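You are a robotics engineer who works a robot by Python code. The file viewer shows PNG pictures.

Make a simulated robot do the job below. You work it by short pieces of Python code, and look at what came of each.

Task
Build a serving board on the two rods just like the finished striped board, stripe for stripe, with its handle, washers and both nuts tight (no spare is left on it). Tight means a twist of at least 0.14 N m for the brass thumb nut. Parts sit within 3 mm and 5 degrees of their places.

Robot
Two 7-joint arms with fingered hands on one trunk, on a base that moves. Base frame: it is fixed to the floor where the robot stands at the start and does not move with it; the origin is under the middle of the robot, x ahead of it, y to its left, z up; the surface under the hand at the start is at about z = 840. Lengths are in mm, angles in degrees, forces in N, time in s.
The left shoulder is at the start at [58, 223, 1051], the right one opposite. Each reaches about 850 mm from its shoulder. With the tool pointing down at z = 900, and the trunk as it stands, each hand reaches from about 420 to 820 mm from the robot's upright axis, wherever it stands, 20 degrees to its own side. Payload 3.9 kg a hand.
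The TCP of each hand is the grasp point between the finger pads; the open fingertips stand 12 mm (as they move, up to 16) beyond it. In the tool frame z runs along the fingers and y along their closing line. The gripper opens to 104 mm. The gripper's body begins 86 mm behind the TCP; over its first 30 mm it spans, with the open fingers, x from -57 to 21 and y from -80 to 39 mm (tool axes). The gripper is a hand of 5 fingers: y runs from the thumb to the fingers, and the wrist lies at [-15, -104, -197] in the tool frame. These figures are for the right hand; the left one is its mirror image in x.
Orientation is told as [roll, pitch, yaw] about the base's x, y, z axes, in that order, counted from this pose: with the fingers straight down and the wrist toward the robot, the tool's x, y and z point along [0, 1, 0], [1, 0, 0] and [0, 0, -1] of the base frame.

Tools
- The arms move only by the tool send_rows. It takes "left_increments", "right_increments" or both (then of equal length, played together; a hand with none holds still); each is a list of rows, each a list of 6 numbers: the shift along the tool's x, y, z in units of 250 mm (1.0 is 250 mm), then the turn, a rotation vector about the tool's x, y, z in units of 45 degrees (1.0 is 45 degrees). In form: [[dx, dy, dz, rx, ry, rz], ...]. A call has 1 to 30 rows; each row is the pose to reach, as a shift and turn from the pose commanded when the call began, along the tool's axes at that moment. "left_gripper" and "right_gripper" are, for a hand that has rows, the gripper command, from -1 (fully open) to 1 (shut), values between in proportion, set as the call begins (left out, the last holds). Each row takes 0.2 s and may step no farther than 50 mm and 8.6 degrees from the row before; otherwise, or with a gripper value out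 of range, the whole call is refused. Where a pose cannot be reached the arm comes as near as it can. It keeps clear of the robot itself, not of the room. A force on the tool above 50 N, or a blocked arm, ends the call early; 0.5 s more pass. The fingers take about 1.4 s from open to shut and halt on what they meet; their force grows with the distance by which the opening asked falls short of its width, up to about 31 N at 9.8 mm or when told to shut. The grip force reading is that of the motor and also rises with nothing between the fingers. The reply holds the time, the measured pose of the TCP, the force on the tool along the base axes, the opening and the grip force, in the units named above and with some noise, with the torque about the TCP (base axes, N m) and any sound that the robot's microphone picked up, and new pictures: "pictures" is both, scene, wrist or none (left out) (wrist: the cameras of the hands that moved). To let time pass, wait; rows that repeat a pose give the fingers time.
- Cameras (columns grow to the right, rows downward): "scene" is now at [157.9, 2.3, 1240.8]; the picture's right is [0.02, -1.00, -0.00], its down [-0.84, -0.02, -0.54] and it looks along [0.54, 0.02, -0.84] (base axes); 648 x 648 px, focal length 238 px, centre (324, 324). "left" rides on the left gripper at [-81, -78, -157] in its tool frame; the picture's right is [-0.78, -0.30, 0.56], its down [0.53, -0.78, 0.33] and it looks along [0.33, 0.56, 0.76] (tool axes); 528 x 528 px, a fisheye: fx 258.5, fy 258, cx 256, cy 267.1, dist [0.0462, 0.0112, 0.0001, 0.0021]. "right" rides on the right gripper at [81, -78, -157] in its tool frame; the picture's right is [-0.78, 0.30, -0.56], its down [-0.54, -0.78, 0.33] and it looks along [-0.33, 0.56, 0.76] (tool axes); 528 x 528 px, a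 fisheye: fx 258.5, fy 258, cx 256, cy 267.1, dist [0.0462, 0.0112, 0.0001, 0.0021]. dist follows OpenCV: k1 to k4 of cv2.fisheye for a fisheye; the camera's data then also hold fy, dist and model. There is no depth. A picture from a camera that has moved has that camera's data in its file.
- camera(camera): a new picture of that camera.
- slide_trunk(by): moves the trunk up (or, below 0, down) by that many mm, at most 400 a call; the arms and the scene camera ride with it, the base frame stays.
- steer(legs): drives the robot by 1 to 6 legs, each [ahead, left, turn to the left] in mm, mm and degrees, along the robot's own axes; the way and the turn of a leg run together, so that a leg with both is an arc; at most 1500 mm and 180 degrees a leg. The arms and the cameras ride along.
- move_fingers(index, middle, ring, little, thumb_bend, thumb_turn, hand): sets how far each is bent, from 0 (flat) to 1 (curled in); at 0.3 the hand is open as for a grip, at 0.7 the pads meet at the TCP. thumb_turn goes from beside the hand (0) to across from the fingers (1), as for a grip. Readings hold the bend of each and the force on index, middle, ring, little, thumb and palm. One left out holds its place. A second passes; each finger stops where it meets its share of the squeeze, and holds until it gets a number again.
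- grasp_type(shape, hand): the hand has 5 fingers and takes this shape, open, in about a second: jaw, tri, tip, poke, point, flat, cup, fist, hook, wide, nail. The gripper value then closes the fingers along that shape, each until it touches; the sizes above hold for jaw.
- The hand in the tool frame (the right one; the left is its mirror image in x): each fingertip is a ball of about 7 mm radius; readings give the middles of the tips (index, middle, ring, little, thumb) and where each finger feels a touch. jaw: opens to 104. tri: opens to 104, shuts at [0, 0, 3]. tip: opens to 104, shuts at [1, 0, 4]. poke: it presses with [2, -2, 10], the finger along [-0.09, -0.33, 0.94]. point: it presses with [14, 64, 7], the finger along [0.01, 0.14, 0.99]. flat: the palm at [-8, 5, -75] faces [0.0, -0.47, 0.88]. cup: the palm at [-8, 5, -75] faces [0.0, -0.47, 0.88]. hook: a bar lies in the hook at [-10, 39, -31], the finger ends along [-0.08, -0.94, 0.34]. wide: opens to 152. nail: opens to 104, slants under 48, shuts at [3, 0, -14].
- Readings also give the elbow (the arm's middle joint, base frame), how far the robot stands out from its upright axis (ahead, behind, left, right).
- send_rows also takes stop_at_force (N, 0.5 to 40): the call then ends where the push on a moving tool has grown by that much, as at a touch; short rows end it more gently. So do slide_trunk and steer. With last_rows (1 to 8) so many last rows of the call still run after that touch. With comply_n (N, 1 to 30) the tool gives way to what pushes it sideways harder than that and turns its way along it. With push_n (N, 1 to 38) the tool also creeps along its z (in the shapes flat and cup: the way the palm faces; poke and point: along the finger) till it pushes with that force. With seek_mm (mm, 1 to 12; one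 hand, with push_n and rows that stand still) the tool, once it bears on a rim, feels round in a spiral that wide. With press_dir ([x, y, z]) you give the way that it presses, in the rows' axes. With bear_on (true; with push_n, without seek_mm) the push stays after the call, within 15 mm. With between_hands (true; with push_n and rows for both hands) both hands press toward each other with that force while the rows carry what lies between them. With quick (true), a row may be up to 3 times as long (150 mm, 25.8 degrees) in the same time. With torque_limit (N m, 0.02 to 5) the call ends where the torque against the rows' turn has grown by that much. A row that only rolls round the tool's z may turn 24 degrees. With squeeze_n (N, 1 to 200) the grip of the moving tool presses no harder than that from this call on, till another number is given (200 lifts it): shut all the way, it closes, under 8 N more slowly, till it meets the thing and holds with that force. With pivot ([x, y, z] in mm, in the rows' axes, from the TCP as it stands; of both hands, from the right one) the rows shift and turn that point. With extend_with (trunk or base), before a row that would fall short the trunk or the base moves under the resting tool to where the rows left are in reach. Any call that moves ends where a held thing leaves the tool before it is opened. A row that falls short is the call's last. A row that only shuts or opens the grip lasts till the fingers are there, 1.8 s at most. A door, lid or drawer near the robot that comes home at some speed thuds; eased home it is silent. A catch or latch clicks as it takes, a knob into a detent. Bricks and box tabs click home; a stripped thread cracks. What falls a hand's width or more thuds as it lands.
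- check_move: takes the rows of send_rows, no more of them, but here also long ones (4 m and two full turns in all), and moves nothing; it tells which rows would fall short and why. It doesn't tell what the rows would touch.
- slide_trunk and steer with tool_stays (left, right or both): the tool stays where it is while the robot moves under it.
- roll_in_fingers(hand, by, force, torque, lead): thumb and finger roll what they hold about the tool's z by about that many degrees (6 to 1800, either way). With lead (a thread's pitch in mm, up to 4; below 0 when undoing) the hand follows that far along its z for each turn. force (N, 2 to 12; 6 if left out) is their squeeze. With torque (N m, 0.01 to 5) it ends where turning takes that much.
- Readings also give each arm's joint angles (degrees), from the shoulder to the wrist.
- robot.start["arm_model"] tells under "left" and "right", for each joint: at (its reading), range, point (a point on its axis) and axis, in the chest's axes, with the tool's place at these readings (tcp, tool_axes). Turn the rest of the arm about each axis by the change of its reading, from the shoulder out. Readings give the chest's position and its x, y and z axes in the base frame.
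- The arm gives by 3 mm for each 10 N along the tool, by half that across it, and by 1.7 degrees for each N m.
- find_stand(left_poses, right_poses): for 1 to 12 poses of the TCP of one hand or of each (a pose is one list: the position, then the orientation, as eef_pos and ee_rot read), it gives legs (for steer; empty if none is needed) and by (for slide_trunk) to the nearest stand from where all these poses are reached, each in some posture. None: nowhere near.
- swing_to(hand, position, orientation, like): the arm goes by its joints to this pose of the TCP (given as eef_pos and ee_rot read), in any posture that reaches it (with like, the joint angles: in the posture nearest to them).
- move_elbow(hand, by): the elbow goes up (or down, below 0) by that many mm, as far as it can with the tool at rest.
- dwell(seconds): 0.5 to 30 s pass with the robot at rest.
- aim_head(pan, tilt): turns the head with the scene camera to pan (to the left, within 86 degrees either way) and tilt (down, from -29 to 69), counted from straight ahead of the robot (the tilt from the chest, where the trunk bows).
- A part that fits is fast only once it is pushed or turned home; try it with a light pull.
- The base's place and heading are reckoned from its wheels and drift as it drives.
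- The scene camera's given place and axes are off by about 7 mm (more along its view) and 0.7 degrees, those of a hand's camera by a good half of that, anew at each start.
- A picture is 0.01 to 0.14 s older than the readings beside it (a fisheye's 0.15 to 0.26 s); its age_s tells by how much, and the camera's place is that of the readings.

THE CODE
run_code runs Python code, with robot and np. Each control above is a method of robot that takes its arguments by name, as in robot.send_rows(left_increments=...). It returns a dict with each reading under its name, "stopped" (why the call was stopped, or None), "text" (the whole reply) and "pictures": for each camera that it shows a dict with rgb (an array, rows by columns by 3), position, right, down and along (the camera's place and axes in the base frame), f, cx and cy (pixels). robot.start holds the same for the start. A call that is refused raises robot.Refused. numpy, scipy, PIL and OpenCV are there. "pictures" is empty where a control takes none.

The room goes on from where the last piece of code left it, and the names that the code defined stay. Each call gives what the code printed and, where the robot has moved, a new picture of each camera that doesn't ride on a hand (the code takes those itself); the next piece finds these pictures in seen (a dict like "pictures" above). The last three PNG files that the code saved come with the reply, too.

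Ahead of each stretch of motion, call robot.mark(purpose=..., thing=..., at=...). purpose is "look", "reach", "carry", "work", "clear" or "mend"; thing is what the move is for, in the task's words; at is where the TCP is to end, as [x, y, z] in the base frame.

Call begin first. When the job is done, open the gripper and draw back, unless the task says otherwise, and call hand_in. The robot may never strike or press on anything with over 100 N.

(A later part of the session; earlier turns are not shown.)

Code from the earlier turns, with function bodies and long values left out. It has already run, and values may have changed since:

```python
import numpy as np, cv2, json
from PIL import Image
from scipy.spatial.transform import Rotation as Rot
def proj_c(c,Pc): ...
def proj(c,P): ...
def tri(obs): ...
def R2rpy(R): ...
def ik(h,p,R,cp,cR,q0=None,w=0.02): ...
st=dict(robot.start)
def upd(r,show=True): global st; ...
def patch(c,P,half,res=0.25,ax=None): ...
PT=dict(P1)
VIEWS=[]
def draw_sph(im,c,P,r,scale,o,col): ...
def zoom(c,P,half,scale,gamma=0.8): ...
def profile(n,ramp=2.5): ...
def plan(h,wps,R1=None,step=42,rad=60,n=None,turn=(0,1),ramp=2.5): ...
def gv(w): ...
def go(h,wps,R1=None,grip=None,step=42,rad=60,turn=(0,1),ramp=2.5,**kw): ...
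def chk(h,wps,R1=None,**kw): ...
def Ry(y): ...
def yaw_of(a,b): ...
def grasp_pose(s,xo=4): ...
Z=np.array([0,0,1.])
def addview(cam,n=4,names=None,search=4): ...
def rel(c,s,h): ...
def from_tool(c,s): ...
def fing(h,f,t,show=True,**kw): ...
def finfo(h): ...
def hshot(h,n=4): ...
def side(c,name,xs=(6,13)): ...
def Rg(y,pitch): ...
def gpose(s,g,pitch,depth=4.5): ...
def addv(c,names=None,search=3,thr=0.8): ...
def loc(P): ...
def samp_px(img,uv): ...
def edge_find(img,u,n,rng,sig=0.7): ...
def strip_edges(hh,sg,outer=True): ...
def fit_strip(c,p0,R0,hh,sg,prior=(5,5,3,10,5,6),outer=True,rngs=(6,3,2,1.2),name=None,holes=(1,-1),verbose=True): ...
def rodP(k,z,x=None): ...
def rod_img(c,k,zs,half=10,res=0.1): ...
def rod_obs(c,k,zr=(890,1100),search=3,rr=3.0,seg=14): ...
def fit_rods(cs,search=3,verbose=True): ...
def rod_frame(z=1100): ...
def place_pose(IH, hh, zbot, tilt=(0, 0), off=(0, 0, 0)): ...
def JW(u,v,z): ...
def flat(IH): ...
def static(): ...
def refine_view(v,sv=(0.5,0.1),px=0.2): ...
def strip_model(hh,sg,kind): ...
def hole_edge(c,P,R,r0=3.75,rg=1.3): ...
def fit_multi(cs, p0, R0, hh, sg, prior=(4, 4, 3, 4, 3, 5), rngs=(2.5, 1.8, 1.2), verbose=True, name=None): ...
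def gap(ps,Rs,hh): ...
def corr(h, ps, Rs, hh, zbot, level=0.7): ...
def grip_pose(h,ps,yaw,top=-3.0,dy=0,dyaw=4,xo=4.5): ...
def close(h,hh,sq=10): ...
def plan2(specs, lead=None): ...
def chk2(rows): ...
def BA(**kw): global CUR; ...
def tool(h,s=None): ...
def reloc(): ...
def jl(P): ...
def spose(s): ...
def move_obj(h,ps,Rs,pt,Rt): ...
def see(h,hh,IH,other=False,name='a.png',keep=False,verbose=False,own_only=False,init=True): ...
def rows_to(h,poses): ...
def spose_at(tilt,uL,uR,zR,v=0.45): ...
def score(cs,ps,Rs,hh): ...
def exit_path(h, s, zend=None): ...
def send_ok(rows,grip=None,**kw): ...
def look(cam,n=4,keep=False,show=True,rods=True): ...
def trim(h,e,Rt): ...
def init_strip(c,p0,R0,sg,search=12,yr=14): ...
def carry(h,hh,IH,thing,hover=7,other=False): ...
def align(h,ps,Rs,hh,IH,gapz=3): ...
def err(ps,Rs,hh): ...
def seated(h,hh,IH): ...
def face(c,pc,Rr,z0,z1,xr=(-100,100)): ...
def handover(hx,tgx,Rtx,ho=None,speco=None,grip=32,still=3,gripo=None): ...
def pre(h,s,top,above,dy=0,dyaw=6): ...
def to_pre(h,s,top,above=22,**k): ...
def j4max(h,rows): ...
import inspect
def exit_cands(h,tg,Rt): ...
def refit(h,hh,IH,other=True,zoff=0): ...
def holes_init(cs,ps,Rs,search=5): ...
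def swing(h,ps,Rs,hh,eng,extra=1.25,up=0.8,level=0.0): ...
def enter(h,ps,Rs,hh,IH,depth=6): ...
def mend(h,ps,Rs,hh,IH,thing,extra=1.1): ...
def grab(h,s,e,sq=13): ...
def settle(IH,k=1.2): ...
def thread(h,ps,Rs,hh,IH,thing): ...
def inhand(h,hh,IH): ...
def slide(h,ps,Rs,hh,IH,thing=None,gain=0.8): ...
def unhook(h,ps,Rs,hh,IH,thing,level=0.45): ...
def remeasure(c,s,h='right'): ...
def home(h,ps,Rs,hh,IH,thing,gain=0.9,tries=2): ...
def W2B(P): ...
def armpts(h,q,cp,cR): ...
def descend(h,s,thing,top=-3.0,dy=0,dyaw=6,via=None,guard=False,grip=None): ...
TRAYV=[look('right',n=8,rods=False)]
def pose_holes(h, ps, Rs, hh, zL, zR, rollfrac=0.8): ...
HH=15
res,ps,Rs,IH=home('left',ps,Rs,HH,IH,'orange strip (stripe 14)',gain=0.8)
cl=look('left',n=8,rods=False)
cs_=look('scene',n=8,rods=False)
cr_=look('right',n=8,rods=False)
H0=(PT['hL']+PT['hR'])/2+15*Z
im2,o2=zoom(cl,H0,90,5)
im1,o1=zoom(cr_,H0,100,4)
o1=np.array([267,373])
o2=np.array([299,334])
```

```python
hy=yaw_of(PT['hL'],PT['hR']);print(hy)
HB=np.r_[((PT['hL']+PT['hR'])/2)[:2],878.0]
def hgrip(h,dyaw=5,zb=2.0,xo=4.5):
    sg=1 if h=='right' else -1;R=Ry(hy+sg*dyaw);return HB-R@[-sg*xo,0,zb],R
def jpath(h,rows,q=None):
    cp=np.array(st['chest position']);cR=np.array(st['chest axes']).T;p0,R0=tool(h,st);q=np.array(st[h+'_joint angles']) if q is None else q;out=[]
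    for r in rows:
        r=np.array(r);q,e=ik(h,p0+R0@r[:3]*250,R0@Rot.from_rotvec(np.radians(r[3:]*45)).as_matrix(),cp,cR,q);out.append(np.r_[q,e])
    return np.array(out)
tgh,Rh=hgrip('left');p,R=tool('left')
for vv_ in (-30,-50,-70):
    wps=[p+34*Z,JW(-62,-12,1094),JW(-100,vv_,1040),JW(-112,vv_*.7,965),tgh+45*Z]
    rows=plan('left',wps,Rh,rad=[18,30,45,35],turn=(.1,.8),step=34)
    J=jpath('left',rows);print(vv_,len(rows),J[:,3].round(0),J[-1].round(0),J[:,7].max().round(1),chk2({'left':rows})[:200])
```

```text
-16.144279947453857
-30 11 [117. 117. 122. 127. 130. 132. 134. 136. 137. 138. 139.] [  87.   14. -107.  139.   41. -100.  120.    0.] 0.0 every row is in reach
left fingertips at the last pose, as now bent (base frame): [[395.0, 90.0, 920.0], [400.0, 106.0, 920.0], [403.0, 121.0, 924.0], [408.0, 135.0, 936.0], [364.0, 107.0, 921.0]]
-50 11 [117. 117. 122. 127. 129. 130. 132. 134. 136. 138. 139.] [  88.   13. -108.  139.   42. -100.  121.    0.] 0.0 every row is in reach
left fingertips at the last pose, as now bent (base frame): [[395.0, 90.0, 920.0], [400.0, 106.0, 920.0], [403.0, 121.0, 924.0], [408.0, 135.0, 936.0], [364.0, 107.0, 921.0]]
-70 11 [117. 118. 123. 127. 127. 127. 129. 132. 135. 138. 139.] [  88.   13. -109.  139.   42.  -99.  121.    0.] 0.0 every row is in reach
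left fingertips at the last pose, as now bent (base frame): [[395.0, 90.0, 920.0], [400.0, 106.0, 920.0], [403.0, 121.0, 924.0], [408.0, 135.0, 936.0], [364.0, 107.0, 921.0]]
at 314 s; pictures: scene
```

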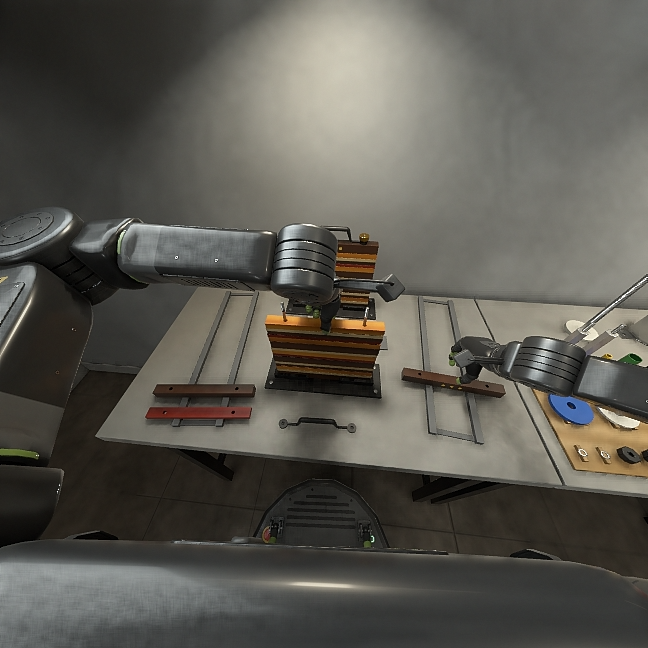

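```python
def hgrip(h,dyaw=5,zb=2.0,xo=4.5,pitch=8):
    sg=1 if h=='right' else -1;R=Ry(hy+sg*dyaw)@Rot.from_euler('x',pitch,degrees=True).as_matrix();return HB-R@[-sg*xo,0,zb],R
tgh,Rh=hgrip('left');p,R=tool('left')
wps=[p+34*Z,JW(-64,-12,1096),JW(-104,-35,1040),JW(-118,-22,965),tgh+40*Z]
specs={'left':dict(wps=wps,R1=Rh,rad=[18,30,45,35],turn=(.1,.8),step=30),'right':to_pre('right','R3',-7,above=22,dy=0)}
rows=plan2(specs,lead={'left':1});rows={h:r+[r[-1]]*3 for h,r in rows.items()}
print(jpath('left',rows['left'])[:,3].round(0))
robot.mark(purpose='reach',thing='handle',at=tgh.round(1).tolist())
r=send_ok(rows,{'left':gv(32)})
c=look('right',n=8);TRAYV.append(c);p,R=tool('right');ps_,y_=spose('R3');print(R.T@(ps_-p),R2rpy(R),y_)
a=remeasure(c,'R3','right')
cl=look('left',n=8);Image.fromarray(zoom(cl,HB,170,2.6)[0]).save('b.png')
```

```text
[118. 117. 117. 120. 124. 127. 129. 130. 131. 132. 134. 135. 135. 135. 135. 135.]
t 319.1 stopped: None chest [92.4, 169.0, 1204.0]
  left [381.4, 100.1, 920.9] [-0.2, 8.0, -21.0] F [-0.3, 0.2, 0.5] T [0.03, 0.01, -0.03] w 32.6 g 0.0 q [86.2, 16.4, -103.5, 135.4, 49.4, -94.8, 114.4]
  right [407.0, -241.2, 895.4] [-0.2, 0.2, -18.8] F [-0.6, 1.0, 0.0] T [-0.02, 0.01, -0.01] w 31.1 g 0.0 q [90.8, 79.9, -114.1, 130.4, -144.0, 56.4, -105.5]
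  >> ["left joints allow a turn about the tool's z of: [70.0, -60.0]", "right joints allow a turn about the tool's z of: [310.0, -30.0]"]
   right 6 rms 0.14 rod 0 [ 0.82  0.42  0.77  0.19 -0.06 -0.06]
[-4.27  0.74 15.36] [ -0.13   0.11 -18.79] -24.564966108309562
R3 moved [0.04 0.2  0.28] 0.07431530899010497
   left 6 rms 0.11 rod 0 [ 1.42 -0.11 -0.02  0.04 -0.03  0.04]
at 319 s; pictures: scene, a.png, b.png
```

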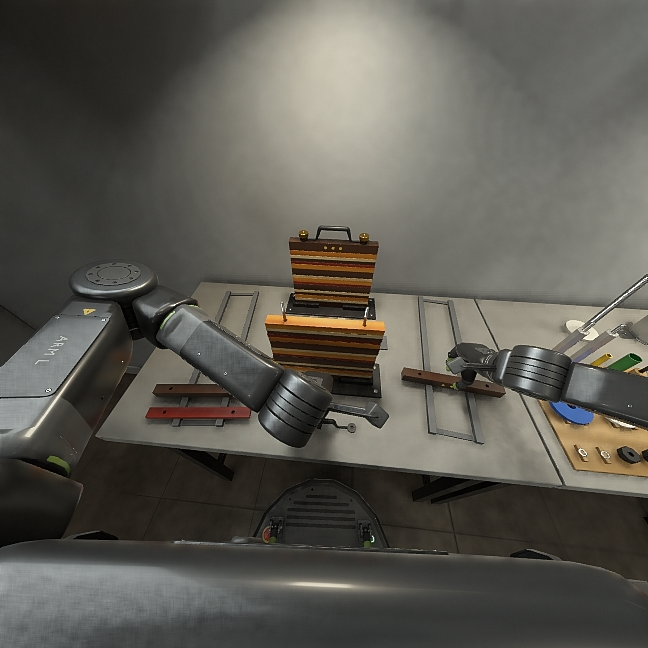

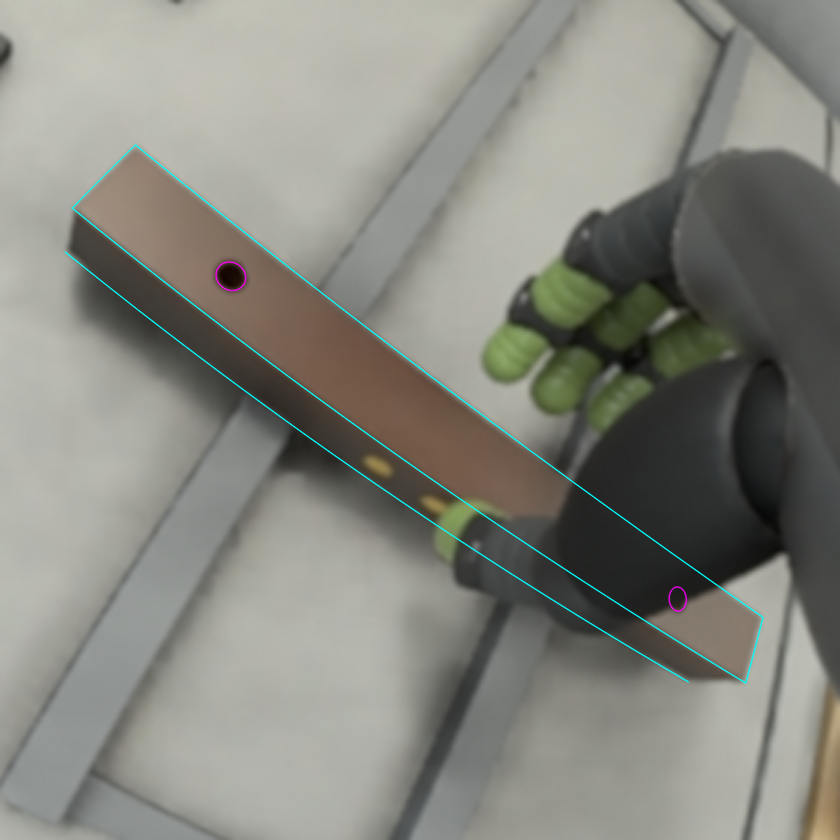

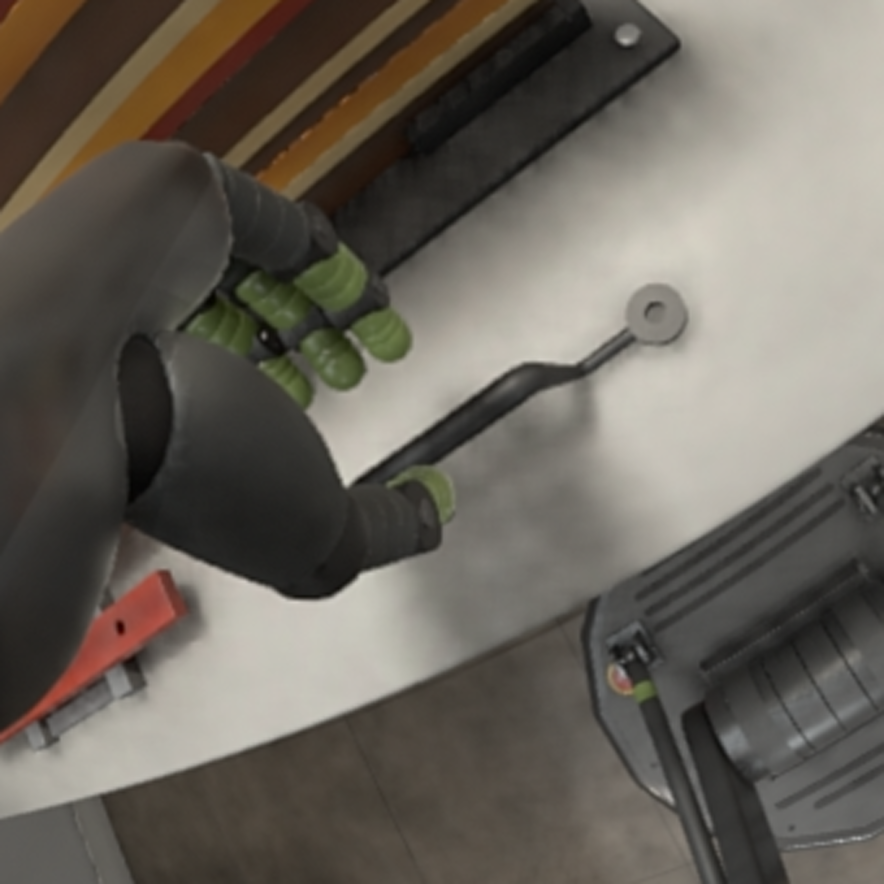

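```python
HVIEWS=[cl]
e,tg,Rt=descend('right','R3','dark strip with dots (stripe 15)',top=-7,dy=0,dyaw=6)
if not st['stopped'] and np.linalg.norm(e[:2])<2.6 and abs(e[2])<1.8: ps,Rs,IH=grab('right','R3',e,sq=15)
```

```text
t 320.0 stopped: None chest [92.6, 169.0, 1204.0]
  right [409.0, -240.3, 873.6] [-0.1, 0.2, -18.2] F [-0.5, 0.1, 0.5] T [0.02, -0.01, 0.01] w 31.1 g 0.0 q [87.3, 78.0, -115.1, 128.2, -148.5, 53.9, -102.5]
  >> ["right joints allow a turn about the tool's z of: [310.0, -30.0]"]
  bend [0.58, 0.58, 0.58, 0.58, 0.58, 1.0] ff [0.1, 0.0, 0.1, 0.1, 0.0, 0.0] 
  tips [[6.3, 23.2, 3.5], [-11.2, 23.0, 4.4], [-27.5, 23.0, 0.0], [-41.8, 25.1, -12.2], [0.5, -24.2, 3.2]] 
  touch None jaw
   right 6 rms 0.15 rod 0 [ 0.03  1.09  0.57  0.09 -0.05 -0.11]
  off target (x,y,z tool) [ 1.41 -0.21 -0.01] [ 0.19 -0.09 -0.35]
t 321.8 stopped: None chest [92.5, 168.9, 1204.0]
  right [408.9, -240.5, 873.8] [-0.2, 0.2, -18.1] F [-0.1, -0.4, 0.9] T [-0.02, 0.03, 0.01] w 18.2 g 15.0 q [87.4, 78.0, -115.1, 128.2, -148.5, 53.9, -102.5]
  >> ["right joints allow a turn about the tool's z of: [310.0, -30.0]"]
  bend [0.62, 0.63, 0.66, 0.67, 0.63, 1.0] ff [8.1, 3.7, 2.4, 0.0, 13.8, 0.0] 
  tips [[4.4, 17.6, 4.1], [-11.8, 15.8, 3.8], [-28.1, 13.1, -0.4], [-42.3, 12.9, -12.0], [1.2, -17.0, 2.9]] 
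  touch [[6.4, 12.9, 3.5], [-10.9, 10.7, 4.5], [-27.2, 8.6, 0.0], None, [-0.1, -12.0, 2.6]] jaw
   right 5 rms 0.14 rod 0 [-0.85  0.38  1.3   0.04 -0.06 -0.03]
  strip [ 405.62 -247.07  879.48] [ -0.06  -0.13 -27.31] gap(v,u,z) L,R [-324.72   13.38 -254.61 -322.65  -12.72 -254.44] 
  in hand [-6.48  0.52 -7.32] [-0.32  0.1   9.12]
at 322 s; pictures: scene, a.png
```

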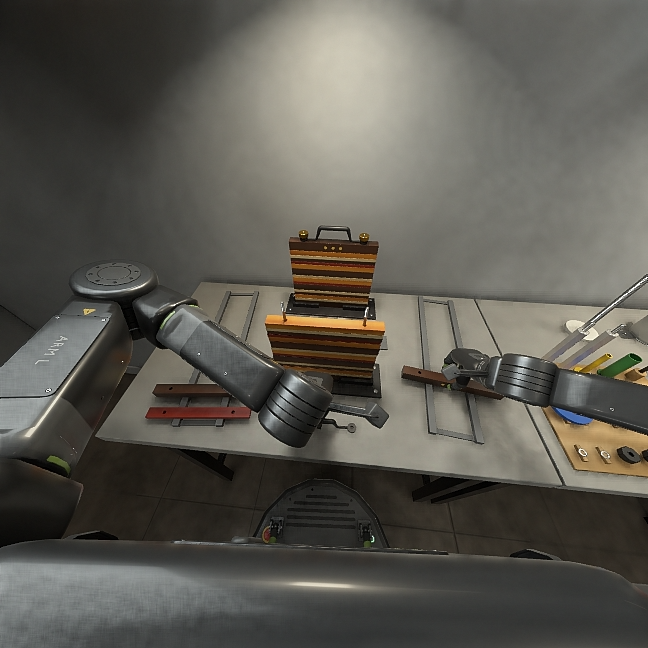

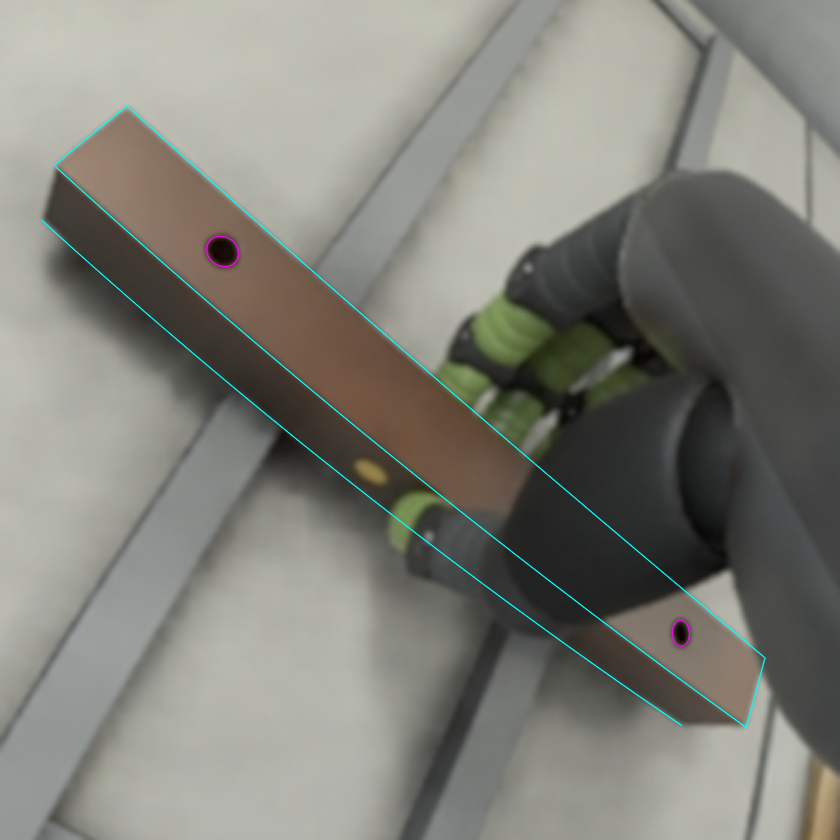

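```python
HH=26
ps,Rs,IH=carry('right',HH,settle(IH,1.6),'dark strip with dots (stripe 15)')
ok=False
if gap(ps,Rs,HH)[:,2].min()>3 and err(ps,Rs,HH)<6: ps,Rs,IH,ok=thread('right',ps,Rs,HH,IH,'')
```

```text
t 326.7 stopped: None chest [93.4, 170.3, 1205.3]
  right [506.8, 66.2, 1134.7] [0.2, -0.3, -10.8] F [-0.1, 0.1, -0.9] T [0.02, -0.02, 0.0] w 16.4 g 15.5 q [118.3, 21.0, -92.5, 115.4, -101.4, 86.3, -88.1]
  >> ["right joints allow a turn about the tool's z of: [310.0, -60.0]"]
  bend [0.62, 0.64, 0.66, 0.67, 0.63, 1.0] ff [7.7, 3.3, 4.0, 0.1, 15.0, 0.0] 
  tips [[5.6, 16.7, 3.8], [-10.3, 16.1, 3.9], [-28.1, 13.1, -0.4], [-42.3, 12.9, -12.0], [-0.8, -16.2, 3.2]] 
  touch [[6.0, 13.5, 4.0], [-11.1, 11.2, 4.2], [-27.2, 8.9, -0.1], None, [-0.6, -12.9, 3.7]] jaw
   right 8 rms 0.12 rod 0 [-0.12 -1.13  0.29  0.04 -0.   -0.17]
   scene 5 rms 0.09 rod 0 [ 0.05 -0.04 -0.07  0.01 -0.01 -0.05]
  fit [ 0.07  0.26  0.51 -0.37 -0.16  0.11] sd [0.1  0.18 0.25 0.81 0.15 0.09]
     own bias [ 0.2  -0.19 -0.11] mad 0.07 holes [-0.08 -0.05 -0.02 -0.07]
     scene bias [-0.11  0.11  0.13] mad 0.13 holes [ 0.14 -0.08  0.08 -0.16]
  strip [ 505.91   58.89 1141.68] [  0.12  -0.94 -18.44] gap(v,u,z) L,R [-1.59  2.67  7.86 -1.65  1.24  7.52] 
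  in hand [-7.    0.46 -6.82] [-0.68 -0.08  7.63]
   right 8 rms 0.11 rod 0 [ 0.86  1.7   1.15  0.05  0.01 -0.15]
  strip [ 503.33   60.44 1138.07] [  0.2   -1.07 -17.63] gap(v,u,z) L,R [-0.87 -1.34  4.35 -0.94 -0.5   3.8 ] 
  in hand [-6.93  0.26 -6.96] [-1.39  0.12  7.5 ]
err 1.598791625927556
t 329.0 stopped: None chest [93.6, 170.3, 1205.3]
  right [507.4, 69.0, 1121.8] [0.1, 0.2, -10.1] F [0.6, 1.0, -1.8] T [0.03, 0.0, -0.02] w 16.8 g 14.9 q [116.9, 20.8, -93.3, 116.2, -102.7, 85.4, -87.5]
  >> ["right joints allow a turn about the tool's z of: [310.0, -60.0]"]
   right 8 rms 0.14 rod 0 [-0.17  0.83 -0.47 -0.06 -0.06 -0.17]
  fit [-0.   -0.01 -0.02 -0.04  0.01 -0.01] sd [0.14 0.15 0.23 0.66 0.17 0.09]
     own bias [-0.12 -0.02  0.  ] mad 0.08 holes [-0.31 -0.06 -0.01  0.01]
     scene bias [ 0.01 -0.05 -0.04] mad 0.17 holes [-0.01 -0.1   0.03  0.04]
  strip [ 503.95   61.81 1128.84] [ -1.28  -1.61 -17.96] gap(v,u,z) L,R [-0.06 -0.41 -6.94 -0.09 -0.6  -3.36] 
  in hand [-6.6   0.07 -7.14] [-1.85 -1.4   7.83]
  ENTER NOT OK dtilt -1.49
at 329 s; pictures: scene, a.png
```

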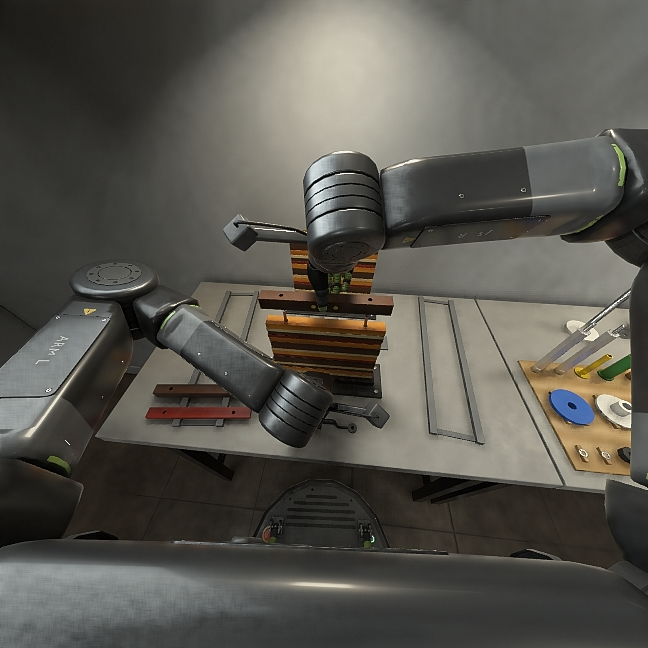

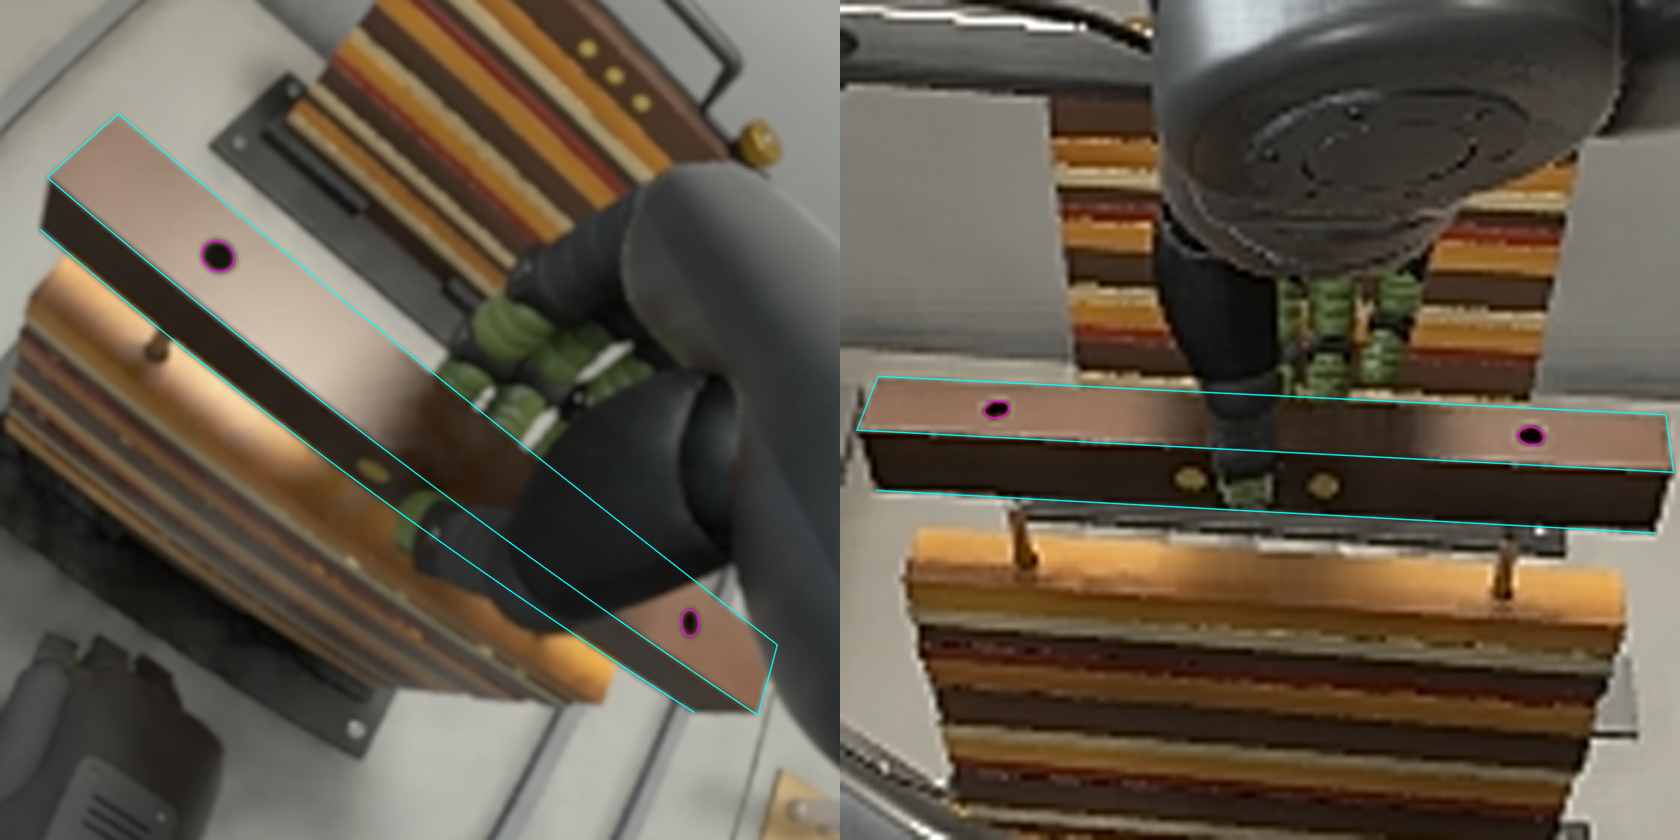

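```python
res,ps,Rs,IH=home('right',ps,Rs,HH,IH,'dark strip with dots (stripe 15)',gain=0.7)
```

```text
inhand shift [-0.48  0.27  0.24] turn [ 0.75  2.81 -0.55]
t 330.4 stopped: None chest [93.5, 170.0, 1205.3]
  right [506.7, 68.8, 1097.8] [1.0, 1.0, -10.0] F [-0.8, -0.8, -0.5] T [0.05, -0.02, -0.07] w 16.8 g 15.4 q [114.4, 21.2, -94.9, 117.4, -105.3, 83.9, -85.7]
CHECK at step
   right 4 rms 0.13 rod 0 [ 2.33 -0.47 -1.66 -0.04  0.03  0.04]
  fit [ 0.02  0.39  0.67  0.13  0.23 -0.15] sd [0.24 0.47 0.68 0.8  0.29 0.19]
     own bias [-0.18 -0.04 -0.07] mad 0.18 holes []
     scene bias [-0.01  0.06  0.02] mad 0.19 holes []
  strip [ 506.02   58.59 1103.17] [  6.44  -0.26 -15.66] gap(v,u,z) L,R [  0.45  -1.45 -21.69   1.52   4.9  -39.63] 
  in hand [-8.04  2.08 -2.84] [-1.61  5.48  5.35]
  bend [0.62, 0.63, 0.66, 0.67, 0.63, 1.0] ff [8.7, 3.5, 2.0, 0.0, 13.7, 0.1] 
  tips [[5.6, 16.7, 3.8], [-10.8, 16.3, 4.0], [-27.1, 13.2, -0.6], [-42.3, 12.9, -12.0], [-0.8, -16.2, 3.2]] 
  touch [[5.8, 13.1, 3.7], [-11.2, 10.8, 4.0], [-27.5, 8.9, -1.1], None, [-0.6, -12.0, 3.4]] jaw
at 330 s; pictures: scene, a.png
```

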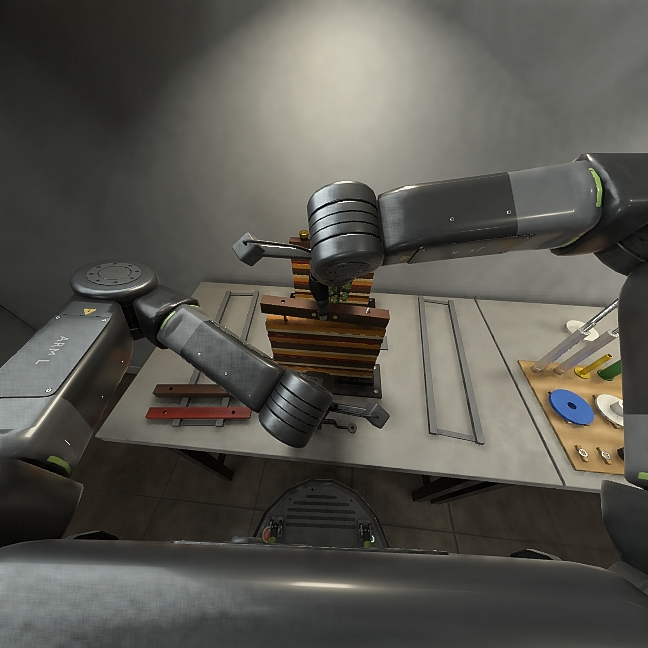

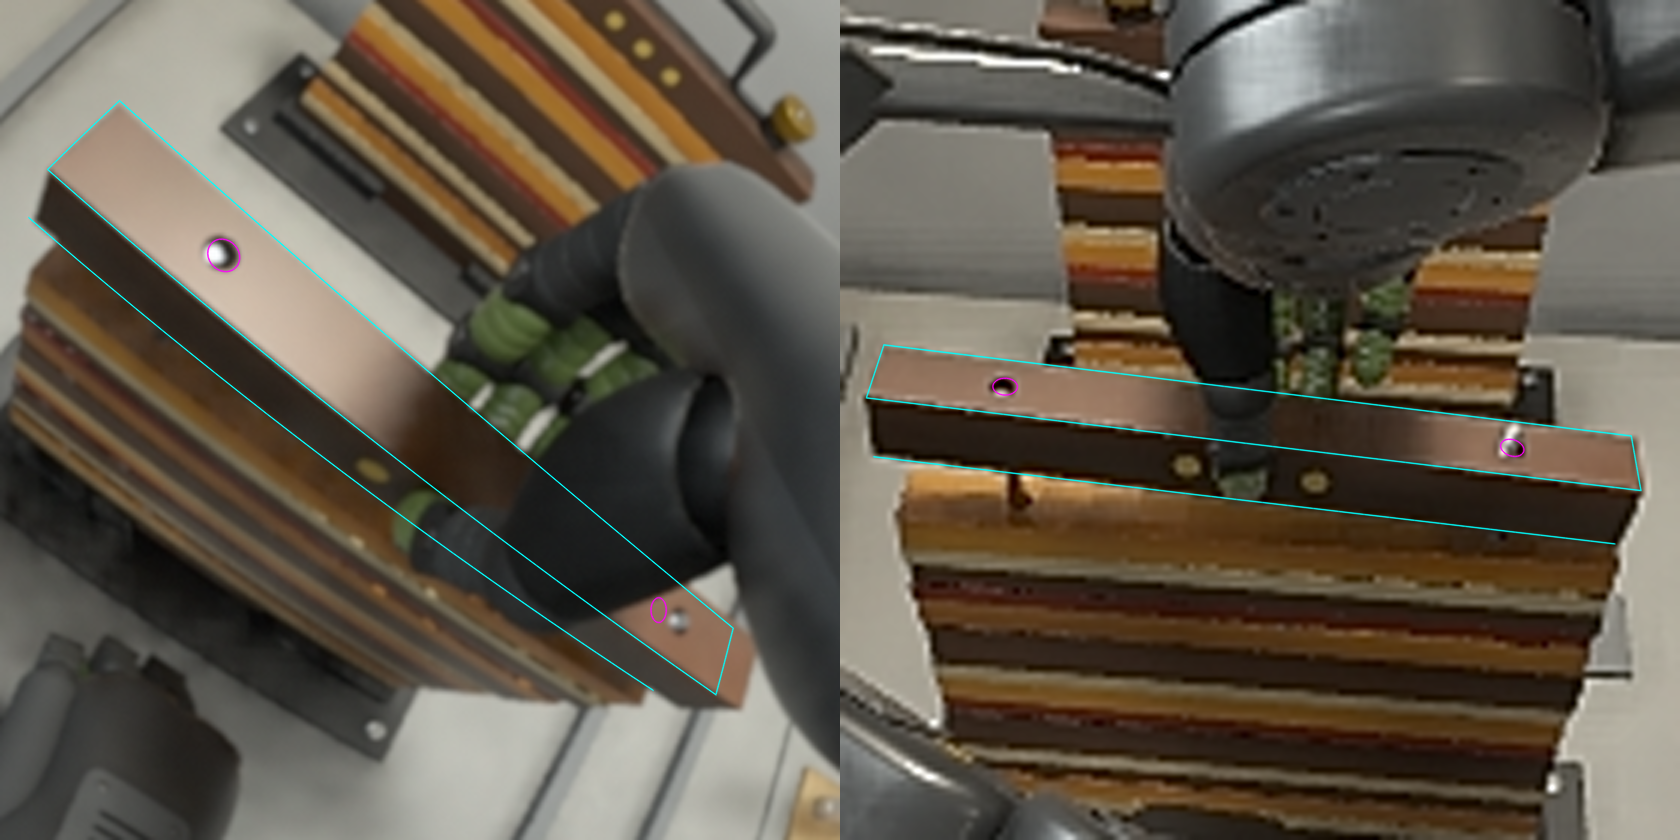

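```python
r=upd(robot.dwell(seconds=0.5),False)
IH=(np.array([-7.2,0.2,-7.0]),Rot.from_rotvec(np.radians([-1.4,2.6,7.3])).as_matrix())
ps,Rs,IH,cs=refit('right',HH,IH,other=False)
```

```text
right 8 rms 0.10 rod 0 [ 0.65  0.08 -0.53 -0.1   0.1  -0.02]
  fit [-0.    0.    0.01  0.02  0.   -0.  ] sd [0.2  0.33 0.48 0.74 0.21 0.13]
     own bias [-0.23  0.03 -0.  ] mad 0.07 holes []
     scene bias [-0.1  -0.03  0.03] mad 0.11 holes [0.1 0.2]
  strip [ 504.33   59.85 1105.63] [  4.43   0.32 -17.66] gap(v,u,z) L,R [  0.55  -0.77 -22.1    0.97  -0.09 -34.48] 
  in hand [-7.45  0.24 -7.02] [-1.06  3.54  7.38]
at 331 s; pictures: scene, a.png
```

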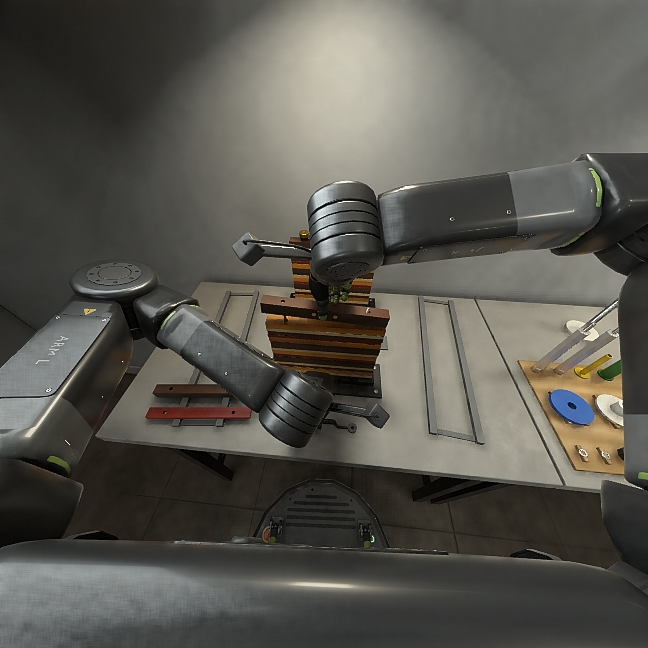

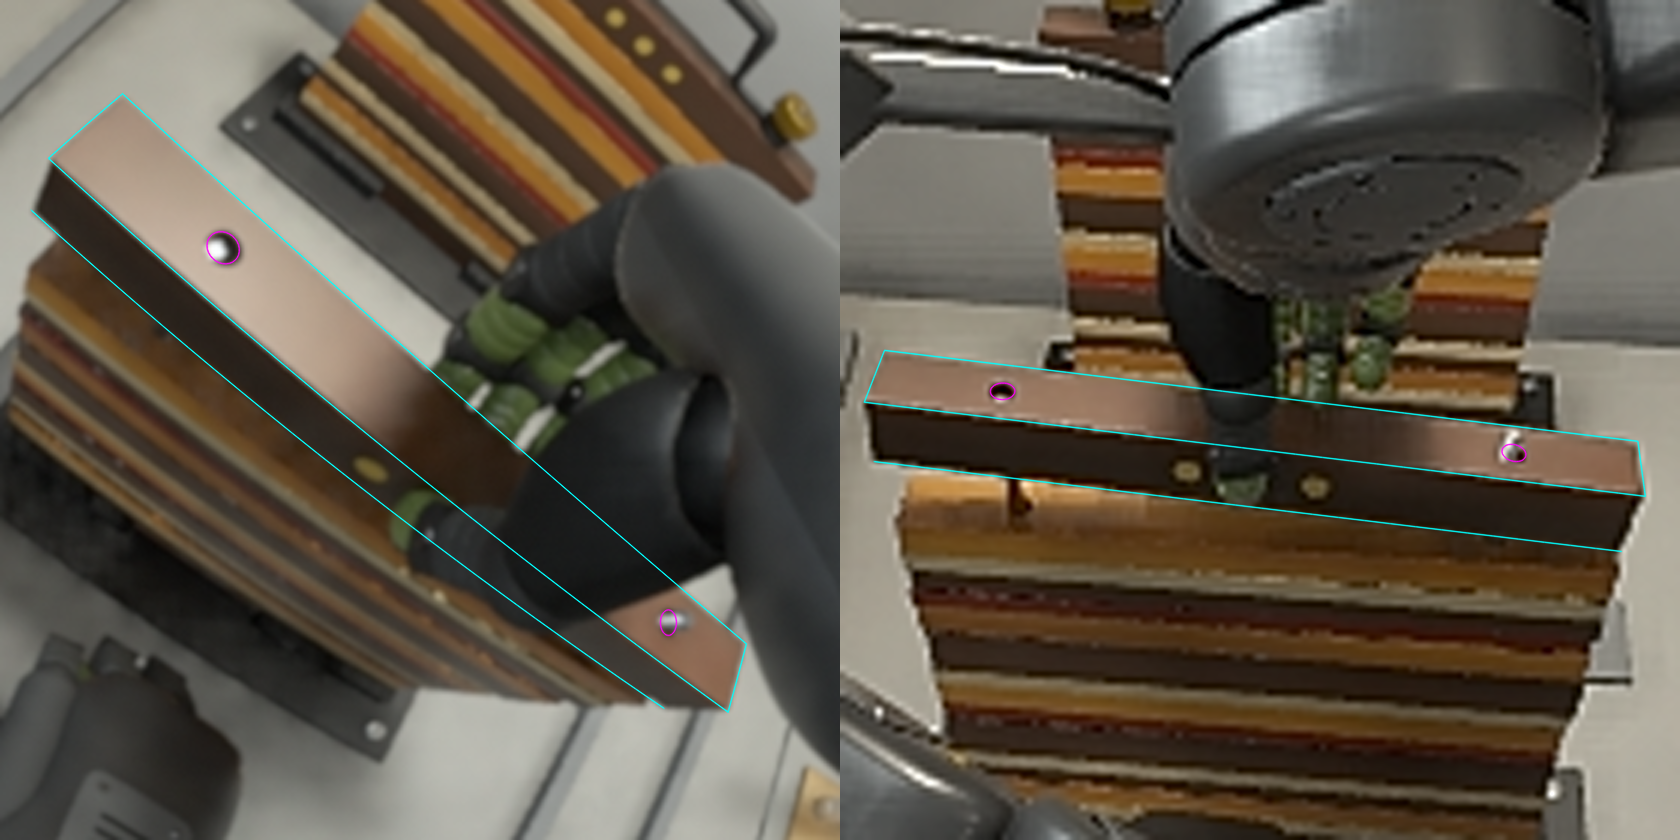

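```python
ps,Rs,IH=unhook('right',ps,Rs,HH,IH,'dark strip with dots (stripe 15)',level=0.4)
g=gap(ps,Rs,HH)
if g[:,2].max()<-23.6 and abs(g[0,2]-g[1,2])<5:
    res=slide('right',ps,Rs,HH,IH,'dark strip with dots (stripe 15)',gain=0.5);finfo('right')
```

```text
move [ 0.39 -0.31  2.3 ] [ 0.17 -1.76  0.29]
   right 8 rms 0.12 rod 0 [ 0.72 -0.09  0.25  0.09 -0.07  0.05]
  fit [-0.   -0.02 -0.03 -0.04  0.01 -0.  ] sd [0.21 0.37 0.58 1.11 0.22 0.13]
     own bias [-0.42 -0.3  -0.07] mad 0.10 holes []
     scene bias [-0.13 -0.06  0.13] mad 0.13 holes []
  strip [ 502.95   61.09 1109.27] [  3.07  -0.19 -17.17] gap(v,u,z) L,R [  0.81  -2.97 -20.41   0.99  -0.84 -28.98] 
  in hand [-7.87 -0.51 -8.  ] [-1.37  3.91  6.61]
at 332 s; pictures: scene, a.png
```

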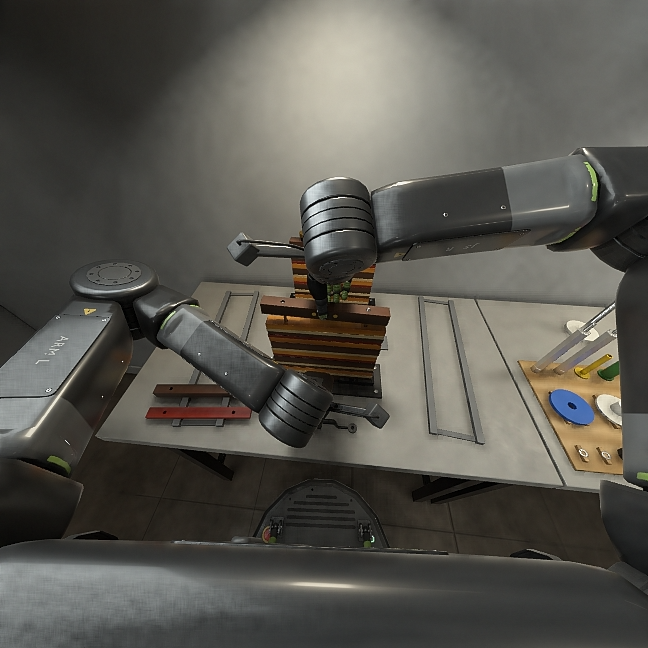

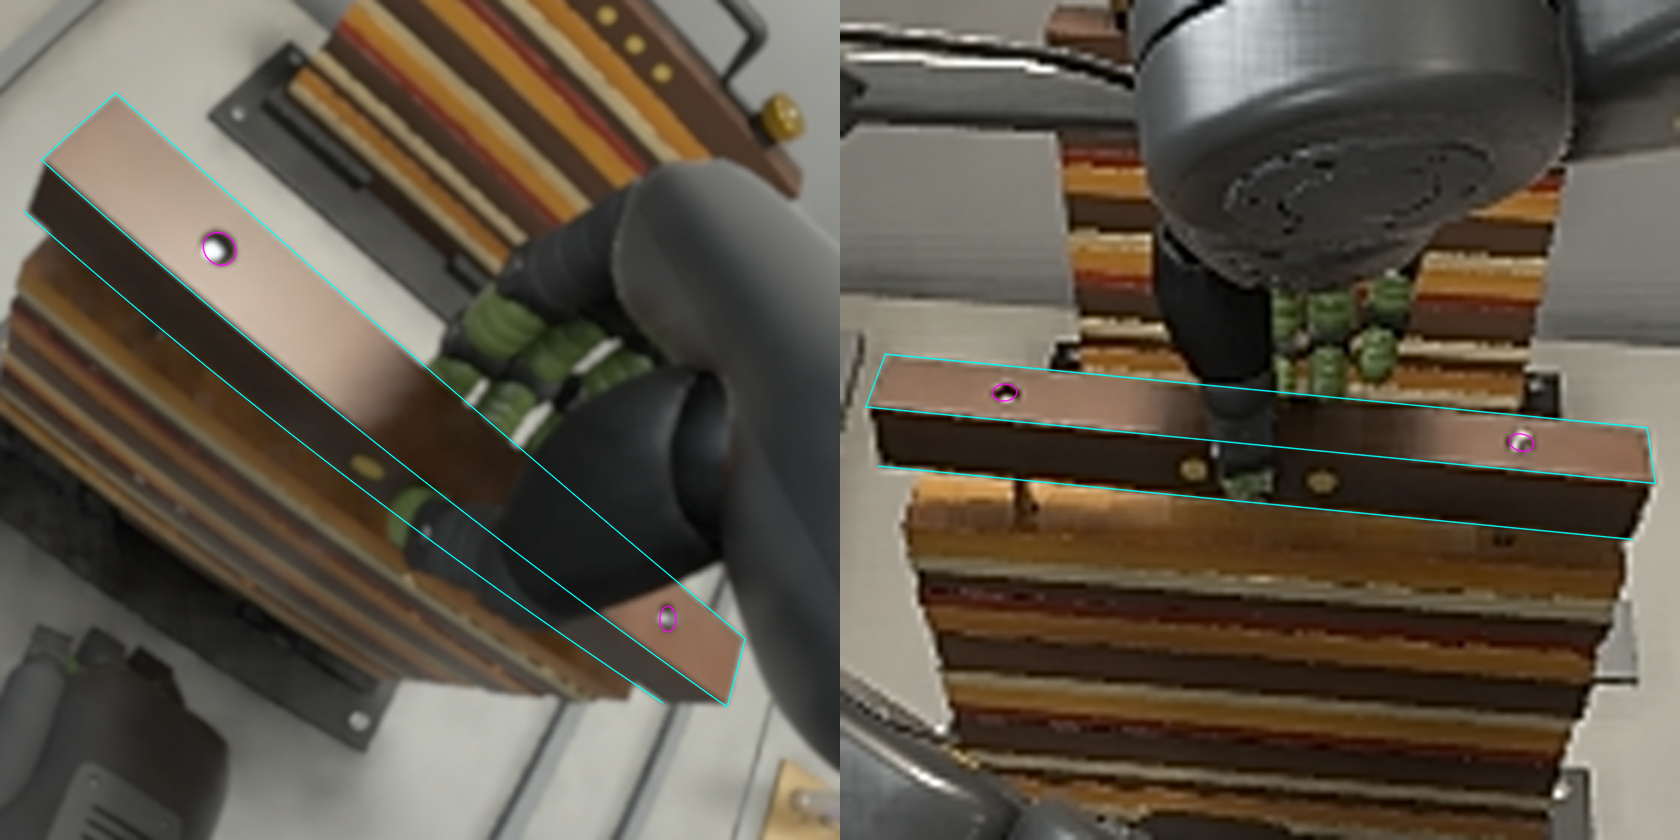

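```python
m,y=rod_frame();Rj=Ry(y)
ps2=ps+Rj[:,1]*1.0-Z*1.3
print(gap(ps2,Rs,HH))
ps,Rs,IH=unhook('right',ps2,Rs,HH,IH,'dark strip with dots (stripe 15)',level=0.3)
g=gap(ps,Rs,HH)
if g[:,2].max()<-23.6 and abs(g[0,2]-g[1,2])<5:
    res=slide('right',ps,Rs,HH,IH,'dark strip with dots (stripe 15)',gain=0.5);finfo('right')
```

```text
[[  0.81  -1.97 -21.71]
 [  0.99   0.16 -30.28]]
move [ 0.81 -0.86  1.18] [ 0.17 -0.89  0.78]
   right 8 rms 0.14 rod 0 [-0.68  1.46 -0.04  0.   -0.04 -0.07]
  fit [ 0.    0.01  0.01  0.01 -0.    0.  ] sd [0.19 0.32 0.48 0.73 0.19 0.11]
     own bias [-0.23 -0.03  0.03] mad 0.05 holes []
     scene bias [-0.05 -0.09 -0.05] mad 0.13 holes []
  strip [ 505.38   60.35 1109.48] [  1.61  -0.05 -17.25] gap(v,u,z) L,R [  0.28  -0.36 -22.26   0.29   1.53 -26.77] 
  in hand [-7.33  0.23 -6.9 ] [-1.38  3.48  6.06]
at 333 s; pictures: scene, a.png
```

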